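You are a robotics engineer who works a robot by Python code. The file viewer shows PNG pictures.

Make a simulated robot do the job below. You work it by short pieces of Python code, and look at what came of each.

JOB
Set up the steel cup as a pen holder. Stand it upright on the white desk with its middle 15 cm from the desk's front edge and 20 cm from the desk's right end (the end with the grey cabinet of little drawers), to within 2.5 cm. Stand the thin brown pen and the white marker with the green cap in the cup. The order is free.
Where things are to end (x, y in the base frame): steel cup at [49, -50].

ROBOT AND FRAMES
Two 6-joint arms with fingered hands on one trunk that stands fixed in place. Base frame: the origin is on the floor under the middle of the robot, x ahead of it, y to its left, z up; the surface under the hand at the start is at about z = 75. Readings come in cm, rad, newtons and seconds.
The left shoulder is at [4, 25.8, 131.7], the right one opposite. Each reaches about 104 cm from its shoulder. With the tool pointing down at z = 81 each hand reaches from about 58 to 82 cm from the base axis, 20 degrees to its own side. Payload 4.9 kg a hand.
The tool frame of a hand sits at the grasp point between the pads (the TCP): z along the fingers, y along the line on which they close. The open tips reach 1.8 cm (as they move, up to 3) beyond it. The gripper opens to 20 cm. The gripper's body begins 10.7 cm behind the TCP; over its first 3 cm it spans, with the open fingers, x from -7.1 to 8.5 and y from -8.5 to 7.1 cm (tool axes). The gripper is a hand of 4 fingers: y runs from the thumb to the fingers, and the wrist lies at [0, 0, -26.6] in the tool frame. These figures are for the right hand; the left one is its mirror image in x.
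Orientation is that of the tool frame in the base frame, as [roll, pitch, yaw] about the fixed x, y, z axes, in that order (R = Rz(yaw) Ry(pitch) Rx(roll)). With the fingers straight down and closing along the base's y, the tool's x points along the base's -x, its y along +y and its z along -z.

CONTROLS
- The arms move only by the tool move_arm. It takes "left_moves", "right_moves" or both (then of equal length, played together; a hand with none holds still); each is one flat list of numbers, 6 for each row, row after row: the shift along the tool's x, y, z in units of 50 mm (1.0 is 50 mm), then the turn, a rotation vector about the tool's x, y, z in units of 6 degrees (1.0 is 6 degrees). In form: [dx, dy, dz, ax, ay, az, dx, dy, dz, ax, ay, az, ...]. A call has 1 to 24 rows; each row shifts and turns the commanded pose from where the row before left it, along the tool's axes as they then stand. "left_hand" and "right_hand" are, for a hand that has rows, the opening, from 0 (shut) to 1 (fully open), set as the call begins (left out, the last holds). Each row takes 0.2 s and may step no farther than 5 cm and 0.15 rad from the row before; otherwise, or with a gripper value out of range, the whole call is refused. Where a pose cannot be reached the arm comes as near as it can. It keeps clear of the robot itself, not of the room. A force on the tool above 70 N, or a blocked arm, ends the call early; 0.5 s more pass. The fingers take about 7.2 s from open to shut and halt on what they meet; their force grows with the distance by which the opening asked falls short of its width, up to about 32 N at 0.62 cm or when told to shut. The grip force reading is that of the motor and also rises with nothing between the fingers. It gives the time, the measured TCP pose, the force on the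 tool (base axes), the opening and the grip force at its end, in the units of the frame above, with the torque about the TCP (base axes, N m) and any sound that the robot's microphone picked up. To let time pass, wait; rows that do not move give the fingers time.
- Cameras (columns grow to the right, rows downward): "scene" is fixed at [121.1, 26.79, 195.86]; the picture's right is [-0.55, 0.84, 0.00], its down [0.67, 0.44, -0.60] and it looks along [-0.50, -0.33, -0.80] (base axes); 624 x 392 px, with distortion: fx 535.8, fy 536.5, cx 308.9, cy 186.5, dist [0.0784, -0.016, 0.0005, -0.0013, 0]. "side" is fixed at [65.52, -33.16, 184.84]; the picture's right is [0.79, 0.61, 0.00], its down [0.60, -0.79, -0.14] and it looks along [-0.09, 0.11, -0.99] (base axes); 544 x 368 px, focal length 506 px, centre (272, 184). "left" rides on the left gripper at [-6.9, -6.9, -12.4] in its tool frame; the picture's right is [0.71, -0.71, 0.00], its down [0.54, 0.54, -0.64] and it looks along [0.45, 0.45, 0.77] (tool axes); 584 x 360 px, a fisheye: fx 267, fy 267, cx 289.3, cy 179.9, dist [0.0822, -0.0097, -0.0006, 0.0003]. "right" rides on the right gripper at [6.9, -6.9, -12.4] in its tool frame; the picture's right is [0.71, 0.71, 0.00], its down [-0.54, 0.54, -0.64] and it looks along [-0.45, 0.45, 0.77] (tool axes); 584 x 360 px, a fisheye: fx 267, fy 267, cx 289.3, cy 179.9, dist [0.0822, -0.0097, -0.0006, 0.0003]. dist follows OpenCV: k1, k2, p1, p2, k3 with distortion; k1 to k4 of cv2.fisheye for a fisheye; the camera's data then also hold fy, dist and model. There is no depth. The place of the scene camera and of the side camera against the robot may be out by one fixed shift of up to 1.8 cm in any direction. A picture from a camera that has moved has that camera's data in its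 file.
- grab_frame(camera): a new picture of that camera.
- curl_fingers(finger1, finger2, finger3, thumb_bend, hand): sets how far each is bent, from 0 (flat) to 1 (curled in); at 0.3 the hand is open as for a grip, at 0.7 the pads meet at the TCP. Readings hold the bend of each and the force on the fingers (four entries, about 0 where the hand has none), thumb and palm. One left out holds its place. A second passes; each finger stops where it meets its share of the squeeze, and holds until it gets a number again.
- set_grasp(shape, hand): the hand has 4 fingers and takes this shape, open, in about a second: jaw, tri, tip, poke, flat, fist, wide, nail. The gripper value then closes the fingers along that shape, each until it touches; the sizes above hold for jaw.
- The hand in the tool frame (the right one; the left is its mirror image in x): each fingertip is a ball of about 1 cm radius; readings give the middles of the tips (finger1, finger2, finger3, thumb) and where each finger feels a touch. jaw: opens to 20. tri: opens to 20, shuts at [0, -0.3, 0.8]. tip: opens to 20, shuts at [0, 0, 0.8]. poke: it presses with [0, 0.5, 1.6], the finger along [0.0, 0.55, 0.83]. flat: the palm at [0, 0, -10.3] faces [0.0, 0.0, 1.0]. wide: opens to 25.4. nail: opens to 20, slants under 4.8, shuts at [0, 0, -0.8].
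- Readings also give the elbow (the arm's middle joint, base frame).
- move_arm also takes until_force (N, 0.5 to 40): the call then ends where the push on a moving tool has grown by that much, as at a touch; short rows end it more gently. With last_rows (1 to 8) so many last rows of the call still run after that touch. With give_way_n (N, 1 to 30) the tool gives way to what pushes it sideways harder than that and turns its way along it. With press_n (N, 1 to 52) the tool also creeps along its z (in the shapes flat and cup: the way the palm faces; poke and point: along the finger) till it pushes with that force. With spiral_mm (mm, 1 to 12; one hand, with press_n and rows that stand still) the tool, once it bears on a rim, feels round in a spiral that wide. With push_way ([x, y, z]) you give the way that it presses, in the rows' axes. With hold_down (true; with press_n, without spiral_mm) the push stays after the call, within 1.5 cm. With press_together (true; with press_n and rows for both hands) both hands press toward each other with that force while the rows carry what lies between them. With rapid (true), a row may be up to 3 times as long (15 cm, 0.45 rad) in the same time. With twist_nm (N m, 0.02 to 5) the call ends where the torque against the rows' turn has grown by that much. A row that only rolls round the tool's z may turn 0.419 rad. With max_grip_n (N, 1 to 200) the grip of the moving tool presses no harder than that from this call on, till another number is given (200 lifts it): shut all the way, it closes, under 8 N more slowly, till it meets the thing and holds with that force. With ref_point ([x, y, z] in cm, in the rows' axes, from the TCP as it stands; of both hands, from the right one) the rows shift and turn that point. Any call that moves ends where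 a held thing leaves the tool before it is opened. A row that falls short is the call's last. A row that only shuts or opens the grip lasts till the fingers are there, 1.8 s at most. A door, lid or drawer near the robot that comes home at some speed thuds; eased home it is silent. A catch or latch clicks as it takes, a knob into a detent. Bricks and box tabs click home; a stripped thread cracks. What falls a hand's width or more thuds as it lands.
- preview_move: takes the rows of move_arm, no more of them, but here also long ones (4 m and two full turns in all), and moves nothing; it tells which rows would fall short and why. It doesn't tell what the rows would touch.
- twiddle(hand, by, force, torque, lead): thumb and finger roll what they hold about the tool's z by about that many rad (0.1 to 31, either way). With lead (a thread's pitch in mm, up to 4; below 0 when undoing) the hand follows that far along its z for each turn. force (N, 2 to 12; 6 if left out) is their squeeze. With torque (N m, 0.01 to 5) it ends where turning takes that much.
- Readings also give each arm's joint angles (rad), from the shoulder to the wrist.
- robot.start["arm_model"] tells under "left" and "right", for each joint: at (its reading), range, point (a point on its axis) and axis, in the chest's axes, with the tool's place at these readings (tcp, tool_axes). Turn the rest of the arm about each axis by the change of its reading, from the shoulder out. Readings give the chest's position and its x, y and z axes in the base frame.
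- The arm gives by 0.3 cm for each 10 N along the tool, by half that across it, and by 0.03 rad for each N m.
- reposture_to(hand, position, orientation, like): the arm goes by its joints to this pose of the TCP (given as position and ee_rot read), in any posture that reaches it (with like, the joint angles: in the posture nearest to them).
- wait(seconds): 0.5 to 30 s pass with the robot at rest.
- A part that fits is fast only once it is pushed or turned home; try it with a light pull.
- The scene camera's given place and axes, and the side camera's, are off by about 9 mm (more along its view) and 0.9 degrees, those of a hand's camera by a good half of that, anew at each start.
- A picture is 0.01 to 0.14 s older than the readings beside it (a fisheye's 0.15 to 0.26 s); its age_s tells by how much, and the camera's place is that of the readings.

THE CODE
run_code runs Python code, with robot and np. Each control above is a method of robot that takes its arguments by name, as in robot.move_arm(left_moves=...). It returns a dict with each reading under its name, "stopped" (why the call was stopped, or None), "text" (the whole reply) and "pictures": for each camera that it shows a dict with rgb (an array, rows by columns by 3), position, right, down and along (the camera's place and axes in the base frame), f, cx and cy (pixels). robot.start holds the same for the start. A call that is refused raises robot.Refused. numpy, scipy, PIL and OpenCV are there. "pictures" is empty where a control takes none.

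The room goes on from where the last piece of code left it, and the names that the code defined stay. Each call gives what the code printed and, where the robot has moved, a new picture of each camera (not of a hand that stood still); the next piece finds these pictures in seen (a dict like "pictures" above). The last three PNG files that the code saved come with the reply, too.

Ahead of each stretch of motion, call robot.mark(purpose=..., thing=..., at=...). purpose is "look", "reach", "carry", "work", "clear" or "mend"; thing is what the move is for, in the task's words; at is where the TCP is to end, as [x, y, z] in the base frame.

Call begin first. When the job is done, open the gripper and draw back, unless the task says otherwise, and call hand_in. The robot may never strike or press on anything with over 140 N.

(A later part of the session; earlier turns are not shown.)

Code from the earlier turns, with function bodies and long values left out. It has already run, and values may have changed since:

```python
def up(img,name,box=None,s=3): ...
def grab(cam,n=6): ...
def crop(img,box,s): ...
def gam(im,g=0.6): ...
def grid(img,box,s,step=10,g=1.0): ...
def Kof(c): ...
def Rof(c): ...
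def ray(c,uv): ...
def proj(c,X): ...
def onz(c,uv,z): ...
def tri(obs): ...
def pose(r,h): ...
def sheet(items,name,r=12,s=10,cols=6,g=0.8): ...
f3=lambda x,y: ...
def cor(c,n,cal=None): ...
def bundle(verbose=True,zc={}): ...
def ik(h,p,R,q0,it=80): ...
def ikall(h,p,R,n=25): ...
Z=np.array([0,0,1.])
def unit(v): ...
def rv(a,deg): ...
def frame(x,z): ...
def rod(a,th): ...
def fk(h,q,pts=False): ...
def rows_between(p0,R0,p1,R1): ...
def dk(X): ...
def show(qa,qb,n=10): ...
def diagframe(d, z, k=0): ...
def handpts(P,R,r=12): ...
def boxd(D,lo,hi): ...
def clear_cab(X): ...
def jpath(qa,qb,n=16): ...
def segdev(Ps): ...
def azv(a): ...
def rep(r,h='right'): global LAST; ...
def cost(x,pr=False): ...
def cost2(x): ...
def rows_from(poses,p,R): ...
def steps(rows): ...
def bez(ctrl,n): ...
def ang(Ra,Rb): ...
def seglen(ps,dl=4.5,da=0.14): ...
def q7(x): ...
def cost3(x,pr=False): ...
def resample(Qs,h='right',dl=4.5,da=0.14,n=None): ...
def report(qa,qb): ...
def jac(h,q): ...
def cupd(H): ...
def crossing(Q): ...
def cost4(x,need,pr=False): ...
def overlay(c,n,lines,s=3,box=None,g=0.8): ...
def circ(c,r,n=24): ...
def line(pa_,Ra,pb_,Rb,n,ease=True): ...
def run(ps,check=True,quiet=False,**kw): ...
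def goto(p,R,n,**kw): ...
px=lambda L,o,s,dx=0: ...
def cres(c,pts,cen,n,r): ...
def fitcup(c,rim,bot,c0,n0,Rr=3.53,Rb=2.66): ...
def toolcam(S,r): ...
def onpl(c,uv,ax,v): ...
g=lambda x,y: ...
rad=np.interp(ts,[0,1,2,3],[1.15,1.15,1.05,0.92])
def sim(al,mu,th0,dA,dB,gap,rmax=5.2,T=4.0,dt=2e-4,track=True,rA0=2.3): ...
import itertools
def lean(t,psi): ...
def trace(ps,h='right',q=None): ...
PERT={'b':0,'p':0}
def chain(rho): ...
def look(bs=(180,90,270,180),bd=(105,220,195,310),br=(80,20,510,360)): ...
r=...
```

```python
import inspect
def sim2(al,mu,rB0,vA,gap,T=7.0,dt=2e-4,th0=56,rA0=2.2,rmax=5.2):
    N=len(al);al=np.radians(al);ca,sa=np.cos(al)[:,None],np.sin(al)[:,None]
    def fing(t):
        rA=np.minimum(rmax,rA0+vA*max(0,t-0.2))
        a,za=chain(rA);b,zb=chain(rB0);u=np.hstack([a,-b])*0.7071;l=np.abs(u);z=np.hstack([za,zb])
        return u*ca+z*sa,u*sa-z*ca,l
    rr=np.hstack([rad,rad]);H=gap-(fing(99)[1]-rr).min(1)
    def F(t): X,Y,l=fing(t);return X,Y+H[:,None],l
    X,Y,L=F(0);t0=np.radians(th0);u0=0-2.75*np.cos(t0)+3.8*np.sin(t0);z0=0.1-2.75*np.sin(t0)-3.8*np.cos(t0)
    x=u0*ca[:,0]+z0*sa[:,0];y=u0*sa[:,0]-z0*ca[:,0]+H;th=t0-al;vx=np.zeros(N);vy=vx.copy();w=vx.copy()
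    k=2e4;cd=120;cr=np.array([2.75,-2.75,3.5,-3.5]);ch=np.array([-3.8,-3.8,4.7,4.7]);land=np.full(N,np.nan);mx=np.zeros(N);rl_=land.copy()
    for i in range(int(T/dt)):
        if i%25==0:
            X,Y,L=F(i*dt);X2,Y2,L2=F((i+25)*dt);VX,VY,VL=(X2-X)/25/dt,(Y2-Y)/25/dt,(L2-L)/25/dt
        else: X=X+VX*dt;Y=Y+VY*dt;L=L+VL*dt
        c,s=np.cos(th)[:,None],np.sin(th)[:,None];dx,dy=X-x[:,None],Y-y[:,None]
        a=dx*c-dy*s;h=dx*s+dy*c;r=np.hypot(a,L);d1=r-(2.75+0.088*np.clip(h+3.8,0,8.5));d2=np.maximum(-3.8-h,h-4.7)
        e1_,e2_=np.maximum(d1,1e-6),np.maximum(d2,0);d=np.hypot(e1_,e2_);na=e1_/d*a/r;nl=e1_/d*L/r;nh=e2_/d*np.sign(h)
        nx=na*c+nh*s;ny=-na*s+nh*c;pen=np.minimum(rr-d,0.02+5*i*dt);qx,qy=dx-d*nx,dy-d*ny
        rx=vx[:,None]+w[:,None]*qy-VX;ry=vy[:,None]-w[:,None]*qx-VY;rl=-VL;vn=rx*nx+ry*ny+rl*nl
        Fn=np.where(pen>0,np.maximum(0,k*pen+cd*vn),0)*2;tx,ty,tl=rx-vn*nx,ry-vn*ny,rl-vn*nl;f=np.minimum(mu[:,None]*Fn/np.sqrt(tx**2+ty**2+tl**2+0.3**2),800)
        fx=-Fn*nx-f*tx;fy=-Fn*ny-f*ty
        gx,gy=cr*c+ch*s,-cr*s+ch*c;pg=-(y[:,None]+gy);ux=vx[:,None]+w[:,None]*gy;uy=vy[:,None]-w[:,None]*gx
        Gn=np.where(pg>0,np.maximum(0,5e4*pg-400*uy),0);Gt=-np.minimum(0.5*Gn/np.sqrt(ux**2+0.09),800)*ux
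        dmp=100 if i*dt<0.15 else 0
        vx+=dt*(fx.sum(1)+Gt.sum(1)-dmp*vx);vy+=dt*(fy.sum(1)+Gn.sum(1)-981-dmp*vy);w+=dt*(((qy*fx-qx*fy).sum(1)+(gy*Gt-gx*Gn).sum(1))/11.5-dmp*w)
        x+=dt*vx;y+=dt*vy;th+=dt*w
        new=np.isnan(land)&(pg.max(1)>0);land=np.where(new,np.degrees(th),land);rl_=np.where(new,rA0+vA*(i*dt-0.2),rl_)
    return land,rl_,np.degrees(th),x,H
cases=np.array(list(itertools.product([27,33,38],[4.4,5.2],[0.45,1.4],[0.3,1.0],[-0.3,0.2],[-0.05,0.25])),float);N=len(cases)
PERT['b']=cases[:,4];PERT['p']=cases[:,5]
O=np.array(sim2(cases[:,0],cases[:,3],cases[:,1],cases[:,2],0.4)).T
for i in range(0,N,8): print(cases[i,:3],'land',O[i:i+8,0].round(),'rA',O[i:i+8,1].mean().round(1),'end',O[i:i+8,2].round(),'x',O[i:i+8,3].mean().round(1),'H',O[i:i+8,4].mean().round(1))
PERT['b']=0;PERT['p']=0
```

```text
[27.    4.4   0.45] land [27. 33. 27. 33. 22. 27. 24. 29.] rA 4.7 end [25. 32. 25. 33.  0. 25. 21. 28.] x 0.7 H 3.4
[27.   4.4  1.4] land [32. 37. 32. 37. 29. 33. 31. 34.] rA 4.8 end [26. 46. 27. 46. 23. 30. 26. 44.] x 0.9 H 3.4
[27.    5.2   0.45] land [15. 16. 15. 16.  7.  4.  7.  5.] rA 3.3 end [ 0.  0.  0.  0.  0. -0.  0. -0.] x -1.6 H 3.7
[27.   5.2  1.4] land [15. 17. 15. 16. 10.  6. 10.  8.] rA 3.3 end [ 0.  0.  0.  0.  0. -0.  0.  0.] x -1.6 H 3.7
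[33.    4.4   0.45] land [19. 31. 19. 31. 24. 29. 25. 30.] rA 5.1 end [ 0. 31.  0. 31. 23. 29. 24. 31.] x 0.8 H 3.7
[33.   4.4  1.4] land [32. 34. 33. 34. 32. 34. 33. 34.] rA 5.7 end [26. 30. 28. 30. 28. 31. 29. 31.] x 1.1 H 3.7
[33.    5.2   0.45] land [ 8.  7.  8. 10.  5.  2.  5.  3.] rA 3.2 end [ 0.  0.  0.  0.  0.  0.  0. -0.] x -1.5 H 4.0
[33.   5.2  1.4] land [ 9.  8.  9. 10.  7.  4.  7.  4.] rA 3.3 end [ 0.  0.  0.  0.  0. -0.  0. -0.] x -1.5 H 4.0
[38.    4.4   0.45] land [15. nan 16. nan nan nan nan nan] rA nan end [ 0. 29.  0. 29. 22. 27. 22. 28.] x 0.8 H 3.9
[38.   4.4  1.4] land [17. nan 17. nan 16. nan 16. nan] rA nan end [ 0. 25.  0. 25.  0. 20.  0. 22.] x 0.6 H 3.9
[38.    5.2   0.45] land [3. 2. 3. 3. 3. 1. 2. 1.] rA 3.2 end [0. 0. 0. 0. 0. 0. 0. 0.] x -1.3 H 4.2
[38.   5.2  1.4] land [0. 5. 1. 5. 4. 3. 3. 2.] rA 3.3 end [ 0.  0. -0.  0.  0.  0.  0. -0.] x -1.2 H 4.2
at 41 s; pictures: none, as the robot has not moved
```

```python
for i in range(6):
    r=robot.curl_fingers(finger2=0.49,finger3=0.49,hand='right');LAST=r
    print(r['time'],r['stopped'],r['right_bend'],r['right_finger forces'],r['right_fingertips'][1:3],r['right_mean force'])
    if r['right_fingertips'][1][1]>5.3 or r['stopped'] or r['right_finger forces'][0]<2 or r['right_mean force'][2]>0.5: break
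if r['right_fingertips'][1][1]>5.15:
    r=robot.curl_fingers(finger1=0.60,thumb_bend=0.56,hand='right')
rep(r);S8=look()
```

```text
41.6 None [0.68, 0.54, 0.54, 0.62] [5.1, 0.0, 0.0, 0.0, 5.2, 0.1] [[0.03, 5.02, 0.8], [-4.96, 0.06, 0.86]] [0.16, -0.09, -1.02]
42.5 None [0.68, 0.52, 0.52, 0.62] [5.1, 0.0, 0.0, 0.0, 5.4, 0.0] [[-0.01, 5.59, 0.75], [-5.64, -0.01, 0.82]] [0.33, -0.15, -1.04]
t 43.4 stopped None
  position [49.22, -51.08, 79.19]
  ee_rot [-2.704, -0.394, -2.413]
  contact_force [0.2, -0.6, 3.1]
  wrist_torque [0.05, 0.01, -0.01]
  width 2.35
  grasp_force 2.7
  bend [0.66, 0.5, 0.5, 0.6]
  finger forces [0.4, 1.6, 1.6, 0.0, 0.4, 0.0]
  fingertips [[2.18, 0.03, 0.49], [-0.05, 6.02, 0.72], [-6.0, -0.02, 0.77], [-0.02, -3.0, 0.61]]
  joint angles [0.051, 0.319, 0.0, 1.731, 0.497, -2.175, -1.689]
  left_mean force [-0.17, -0.35, 0.07]
  right_mean force [0.02, -0.18, 0.36]
  right_touch [None, [-0.57, 5.96, 2.03], [-6.03, 0.52, 2.05], [0.36, -3.76, -2.3]]
at 44 s; pictures: scene, right, side, a.png, b.png
```

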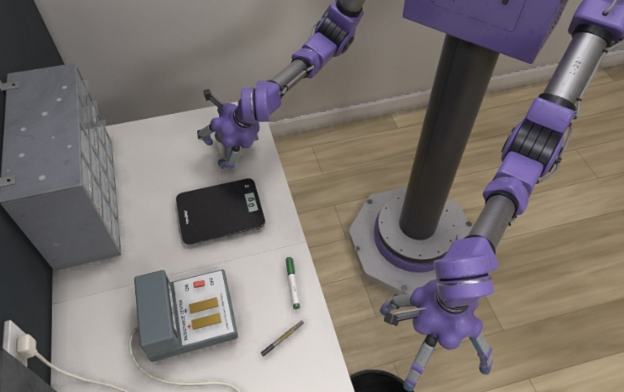

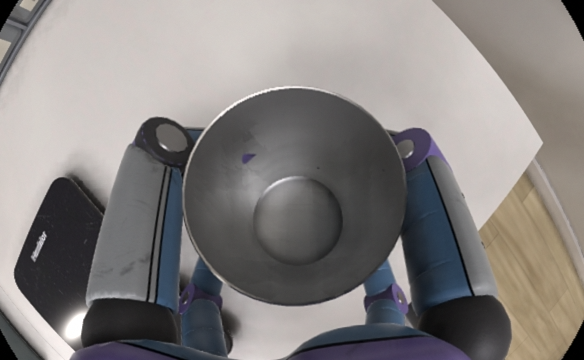

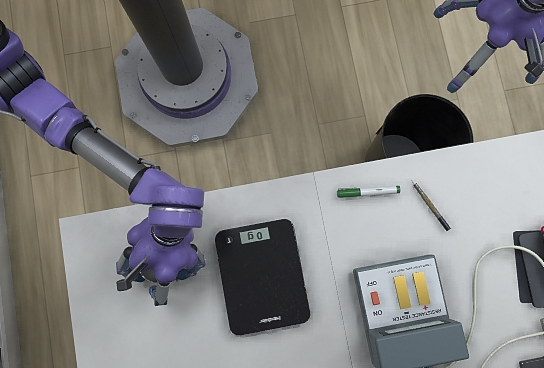

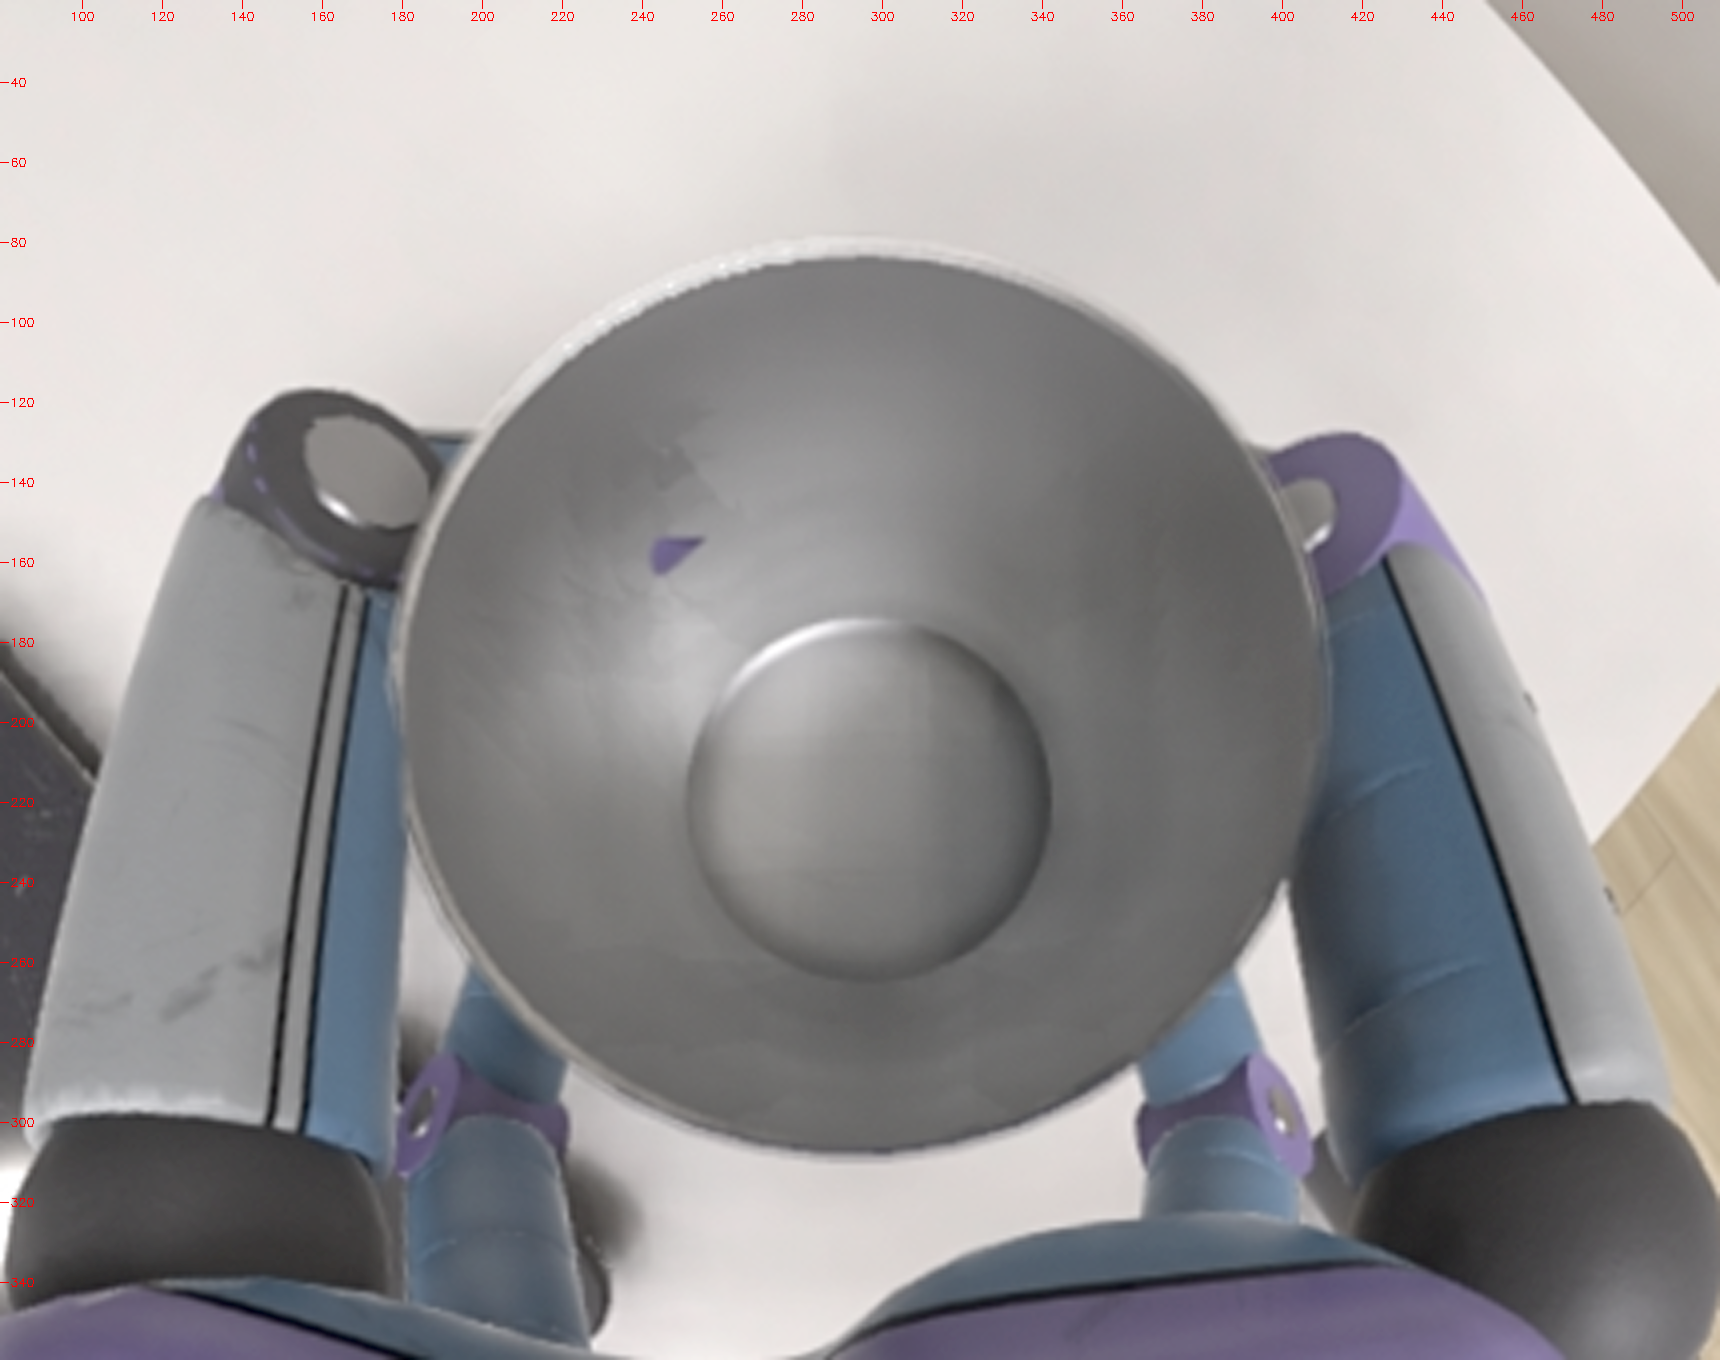

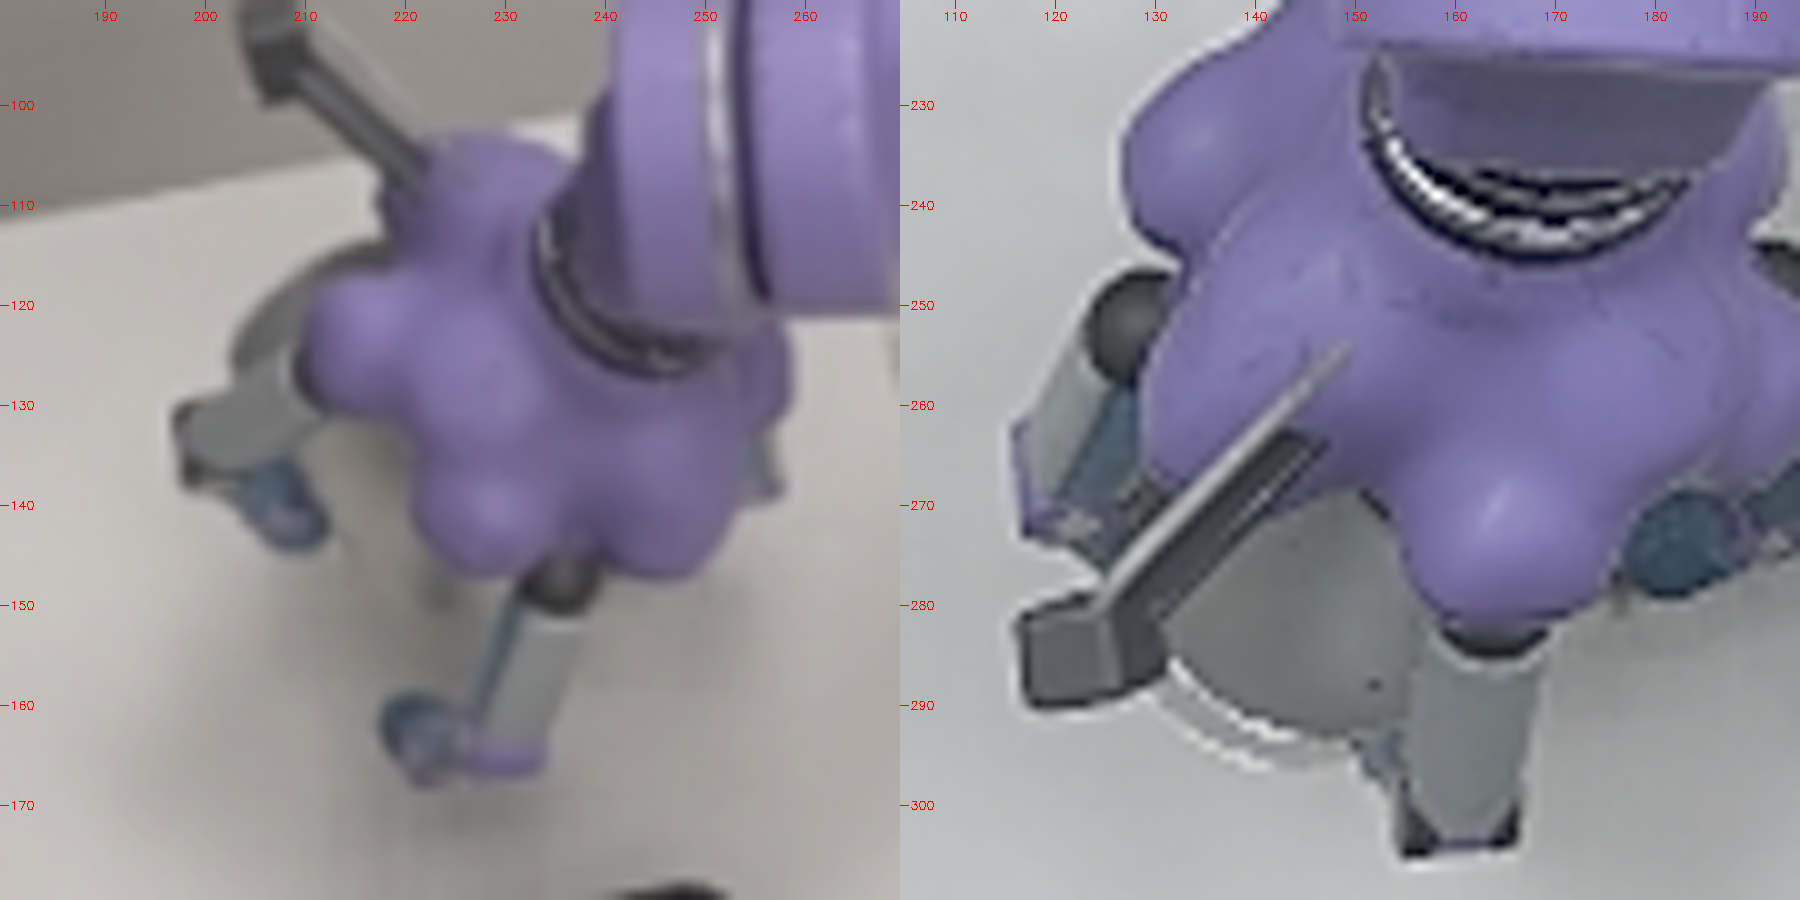

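```python
for i in range(3):
    r=robot.curl_fingers(finger1=0.55,finger2=0.505,finger3=0.505,thumb_bend=0.52,hand='right');LAST=r
    print(r['time'],r['stopped'],r['right_bend'],r['right_finger forces'],r['right_fingertips'],r['right_mean force'],[r[k] for k in r if 'sound' in k])
    if r['right_fingertips'][0][0]>3.7: break
rep(r);S8=look()
```

```text
46.3 None [0.6, 0.5, 0.5, 0.53] [0.0, 0.9, 0.6, 0.0, 0.0, 0.0] [[3.47, 0.01, 0.69], [-0.16, 5.84, 0.69], [-5.9, 0.02, 0.84], [0.07, -5.1, 0.82]] [-0.08, 0.0, 1.61] []
47.7 None [0.56, 0.5, 0.5, 0.52] [0.0, 1.8, 0.2, 0.0, 0.0, 0.0] [[4.59, -0.01, 0.78], [-0.03, 6.01, 0.78], [-6.02, 0.04, 0.87], [-0.03, -5.48, 0.87]] [0.21, -0.01, 1.69] []
t 47.7 stopped None
  position [49.22, -51.06, 79.07]
  ee_rot [-2.707, -0.394, -2.413]
  contact_force [-0.5, 0.6, 1.9]
  wrist_torque [0.07, 0.06, 0.0]
  width 5.61
  grasp_force 0.9
  bend [0.56, 0.5, 0.5, 0.52]
  finger forces [0.0, 1.8, 0.2, 0.0, 0.0, 0.0]
  fingertips [[4.59, -0.01, 0.78], [-0.03, 6.01, 0.78], [-6.02, 0.04, 0.87], [-0.03, -5.48, 0.87]]
  joint angles [0.049, 0.319, 0.0, 1.731, 0.497, -2.173, -1.689]
  left_mean force [0.04, -0.11, 0.06]
  right_mean force [0.21, -0.01, 1.69]
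  right_touch [None, [-0.63, 5.91, 1.94], None, None]
at 48 s; pictures: scene, right, side, a.png, b.png
```

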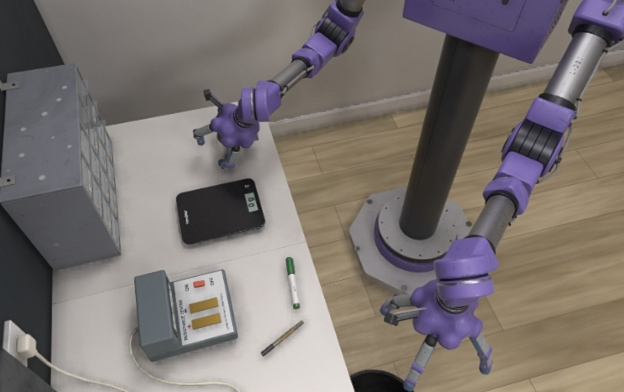

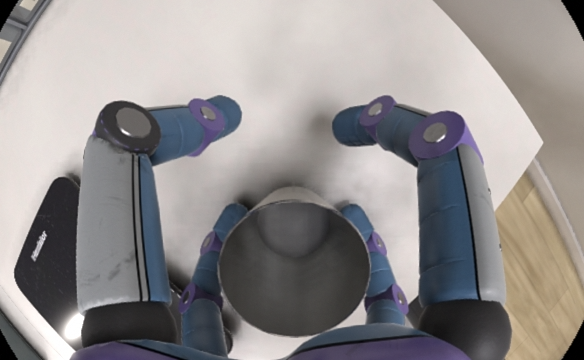

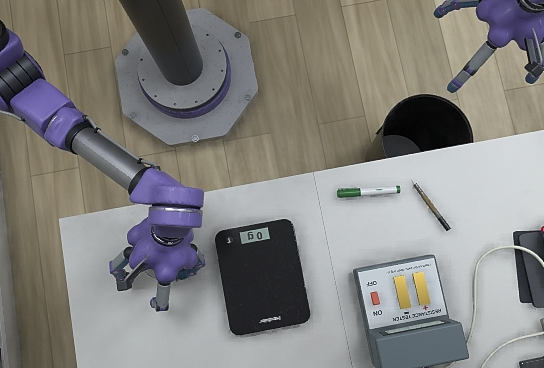

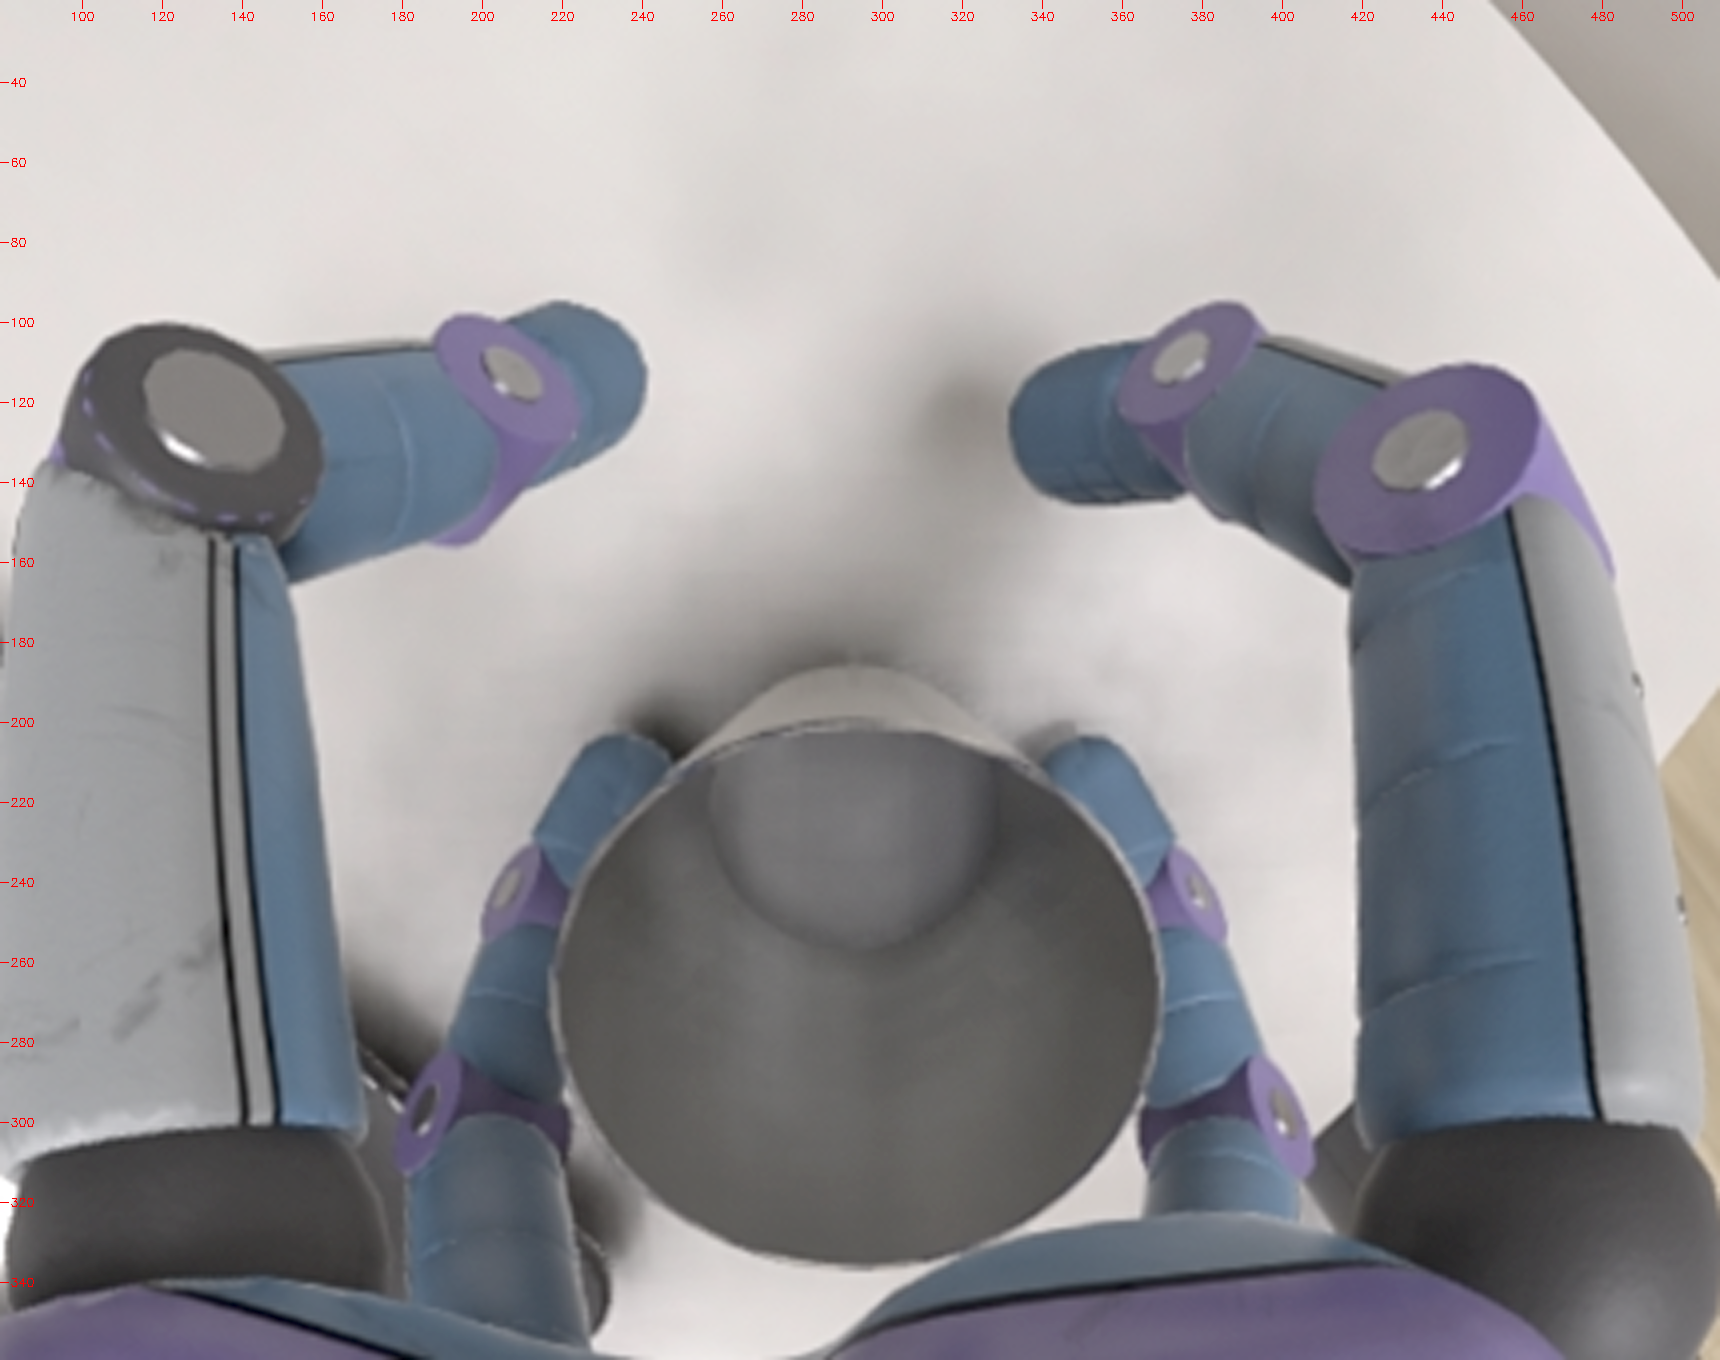

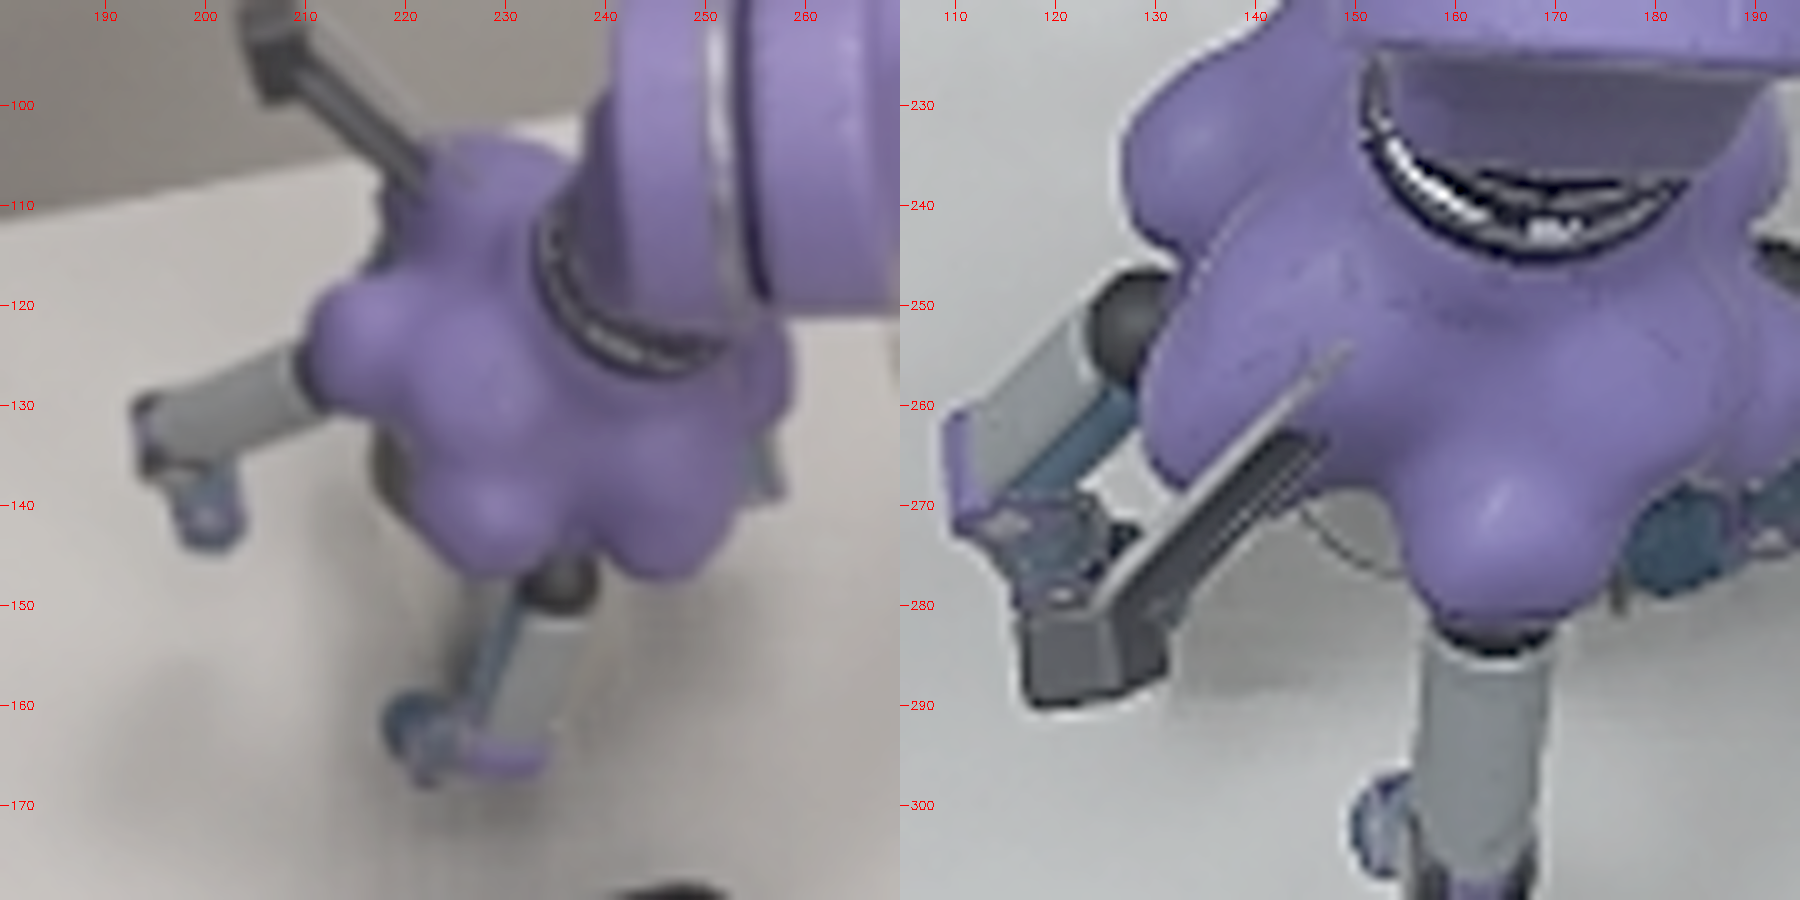

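```python
rim8=px([(552,980),(1164,980),(858,718),(858,1270),(670,775),(1040,770),(650,1187),(1080,1180)],(80,20),4)
bot8=px([(710,805),(998,805),(855,951),(752,910),(958,908)],(80,20),4)
c8=cor(S8['right'],'right')
cen,n=fitcup(c8,rim8,bot8,np.array([49,-49,83.5]),Z,Rr=3.5);print(cen,n,dk(cen))
CUP=cen.copy()
def fingers(P,R,rho):
    rho=np.ones(4)*rho;r,z=chain(rho);D=np.array([[1,0],[0,1],[-1,0],[0,-1]])
    X=np.stack([r*D[:,:1],r*D[:,1:],z],-1);return X@R.T+P
def cupclear(P,R,rho):
    X=fingers(P,R,rho);h=X[...,2]-75;d1=np.linalg.norm(X[...,:2]-CUP[:2],axis=-1)-(2.75+0.09*np.clip(h,0,8.5))
    return (np.hypot(np.maximum(d1,0),np.maximum(h-8.6,0))-rad-0.1).min(1),(X[...,2]-75-1.2).min()
p,R=pose(LAST,'right');print(cupclear(p,R,np.array([4.6,6,6,5.5])))
for dz in (0,1,2,4,6,8,10):
    print(dz,[cupclear(p+dz*(Z-k*azv(-88)),R,6.2)[0] for k in (0,0.1,0.25)])
```

```text
[ 0.01 -0.01 -0.01  0.05  0.01 -0.01 -0.07 -0.    0.02  0.01  0.   -0.   -0.    0.   -0.03] H 8.040794475764393
[ 49.05 -47.35  83.82] [0.   0.01 1.  ] [21.59 12.97 83.82]
(array([2.93, 0.36, 0.48, 3.53]), np.float64(-0.13272302909421962))
0 [array([3.92, 0.49, 0.61, 3.96]), array([3.92, 0.49, 0.61, 3.96]), array([3.92, 0.49, 0.61, 3.96])]
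1 [array([4.24, 0.4 , 0.52, 4.29]), array([4.16, 0.39, 0.51, 4.21]), array([4.05, 0.38, 0.5 , 4.1 ])]
2 [array([4.36, 0.31, 0.43, 4.4 ]), array([4.19, 0.29, 0.41, 4.23]), array([3.94, 0.29, 0.4 , 3.98])]
4 [array([4.53, 0.13, 0.25, 4.58]), array([4.2 , 0.11, 0.22, 4.24]), array([3.7 , 0.14, 0.25, 3.75])]
6 [array([ 5.27, -0.05,  0.07,  5.32]), array([ 4.83, -0.07,  0.04,  4.88]), array([4.21, 0.05, 0.16, 4.27])]
8 [array([ 6.48, -0.1 ,  0.02,  6.53]), array([ 6.  , -0.11,  0.01,  6.05]), array([5.37, 0.12, 0.23, 5.43])]
10 [array([7.98, 1.51, 1.58, 8.03]), array([7.49, 1.51, 1.58, 7.54]), array([6.9 , 1.68, 1.76, 6.95])]
at 48 s; pictures: none, as the robot has not moved
```

```python
robot.mark(purpose='mend',thing='steel cup',at=[49.3,-53.6,79.1])
for i in range(3):
    r=robot.curl_fingers(finger2=0.56,finger3=0.56,hand='right');LAST=r
    print(r['time'],r['stopped'],r['right_bend'],r['right_finger forces'],r['right_fingertips'],r['right_mean force'])
    if min(r['right_finger forces'][1:3])>1.5: break
rep(r);S9=look()
```

```text
48.7 None [0.55, 0.51, 0.51, 0.52] [0.0, 0.4, 0.0, 0.0, 0.0, 0.0] [[4.71, 0.02, 0.83], [0.02, 5.72, 0.92], [-5.58, 0.08, 0.89], [-0.03, -5.48, 0.87]] [0.21, 0.22, 1.41]
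50.0 None [0.55, 0.52, 0.55, 0.52] [0.0, 1.0, 1.1, 0.0, 0.0, 0.0] [[4.71, 0.02, 0.83], [0.02, 5.32, 1.02], [-4.79, 0.0, 0.75], [-0.03, -5.48, 0.87]] [-0.1, 0.23, 0.41]
51.0 None [0.55, 0.53, 0.55, 0.52] [0.1, 2.3, 2.3, 0.0, 0.1, 0.0] [[4.71, 0.02, 0.83], [-0.04, 5.25, 0.87], [-4.75, 0.05, 0.9], [-0.03, -5.48, 0.87]] [0.15, -0.03, 0.14]
t 51.0 stopped None
  position [49.23, -51.07, 79.01]
  ee_rot [-2.706, -0.396, -2.414]
  contact_force [-0.7, 0.0, -1.0]
  wrist_torque [0.0, -0.03, 0.01]
  width 5.75
  grasp_force 2.3
  bend [0.55, 0.53, 0.55, 0.52]
  finger forces [0.1, 2.3, 2.3, 0.0, 0.1, 0.0]
  fingertips [[4.71, 0.02, 0.83], [-0.04, 5.25, 0.87], [-4.75, 0.05, 0.9], [-0.03, -5.48, 0.87]]
  joint angles [0.049, 0.318, 0.0, 1.73, 0.492, -2.171, -1.691]
  left_mean force [-0.02, 0.19, 0.17]
  right_mean force [0.15, -0.03, 0.14]
  right_touch [None, [-0.61, 4.7, 0.82], [-4.32, 0.62, 0.68], None]
at 51 s; pictures: scene, side, a.png, b.png
```

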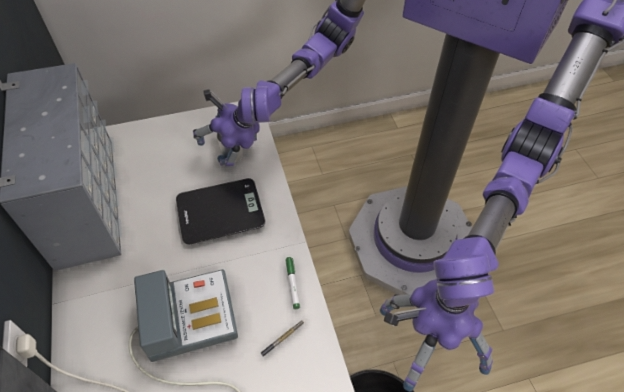

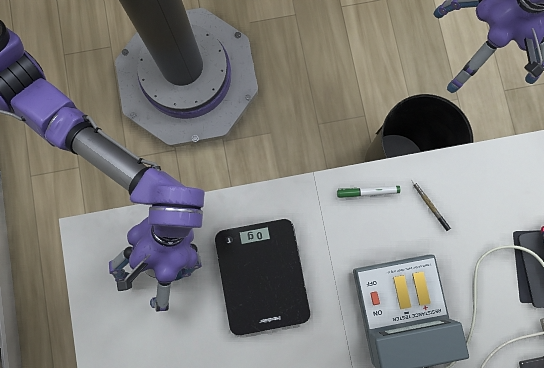

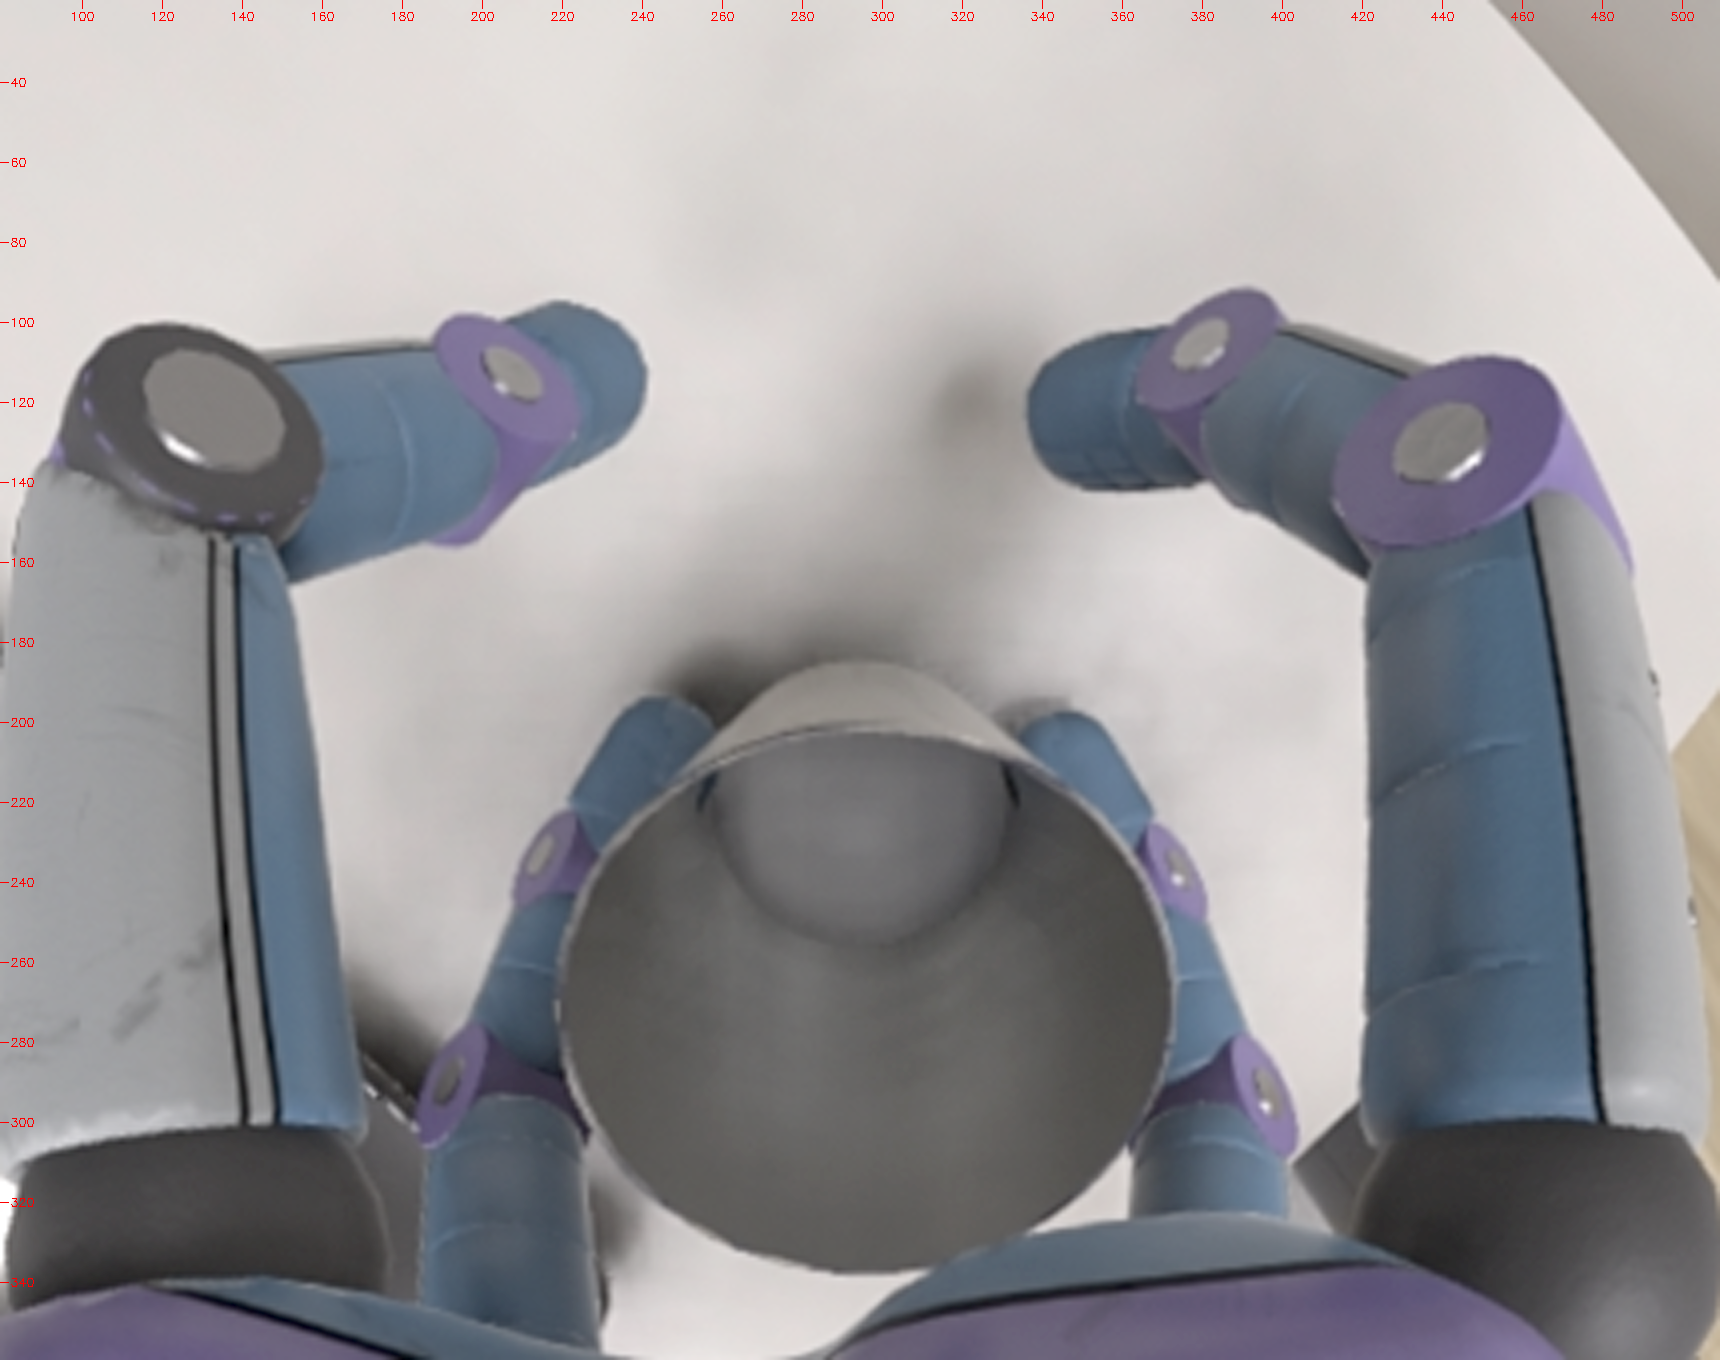

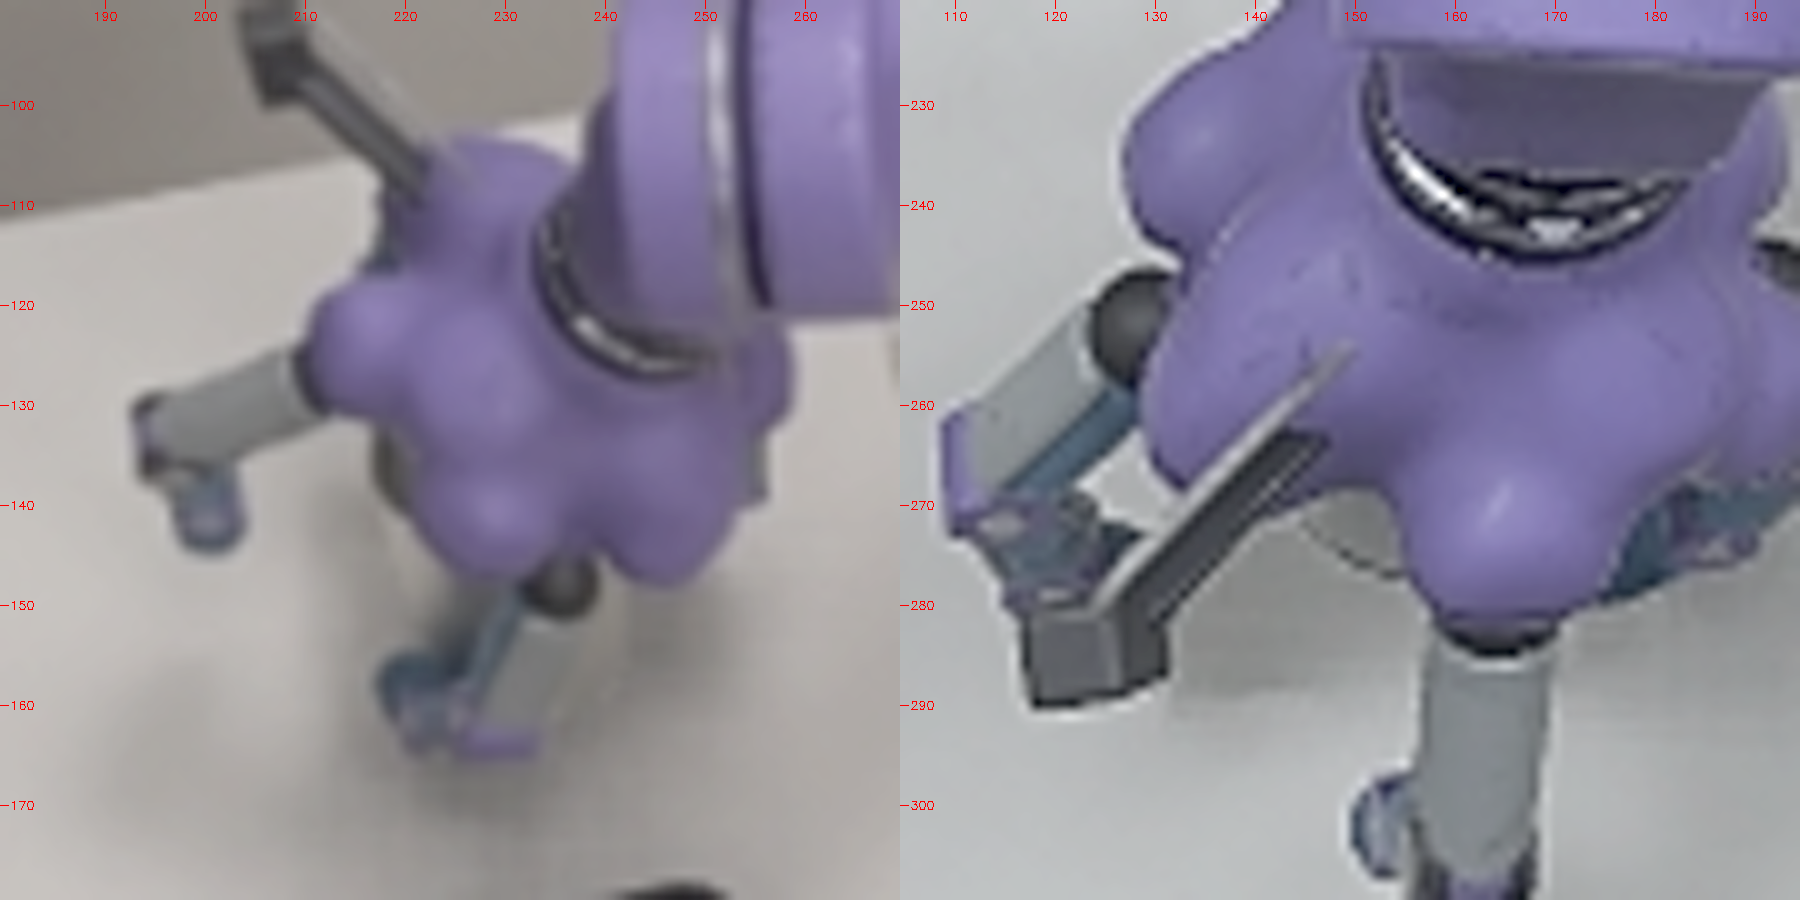

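```python
p,R=pose(LAST,'right')
robot.mark(purpose='mend',thing='steel cup',at=(p+[0.25,-2.65,0]).tolist())
goto(p+[0.25,-2.65,0.0],R,7)
S9=look()
```

```text
t 52.7 stopped None
  position [49.35, -53.63, 79.05]
  ee_rot [-2.707, -0.395, -2.412]
  contact_force [-0.2, 1.3, 0.4]
  wrist_torque [-0.02, -0.02, -0.03]
  width 5.75
  grasp_force 2.6
  bend [0.55, 0.53, 0.55, 0.52]
  finger forces [0.1, 2.5, 2.2, 0.0, 0.0, 0.0]
  fingertips [[4.71, 0.02, 0.83], [-0.04, 5.25, 0.87], [-4.75, 0.05, 0.9], [-0.03, -5.48, 0.87]]
  joint angles [0.054, 0.386, 0.0, 1.7, 0.543, -2.136, -1.698]
  right_touch [None, [-0.63, 4.74, 0.83], [-4.32, 0.68, 0.67], None]
  right joints allow a turn about the tool's z of [4.712, -1.222]
at 53 s; pictures: scene, right, side, a.png, b.png
```

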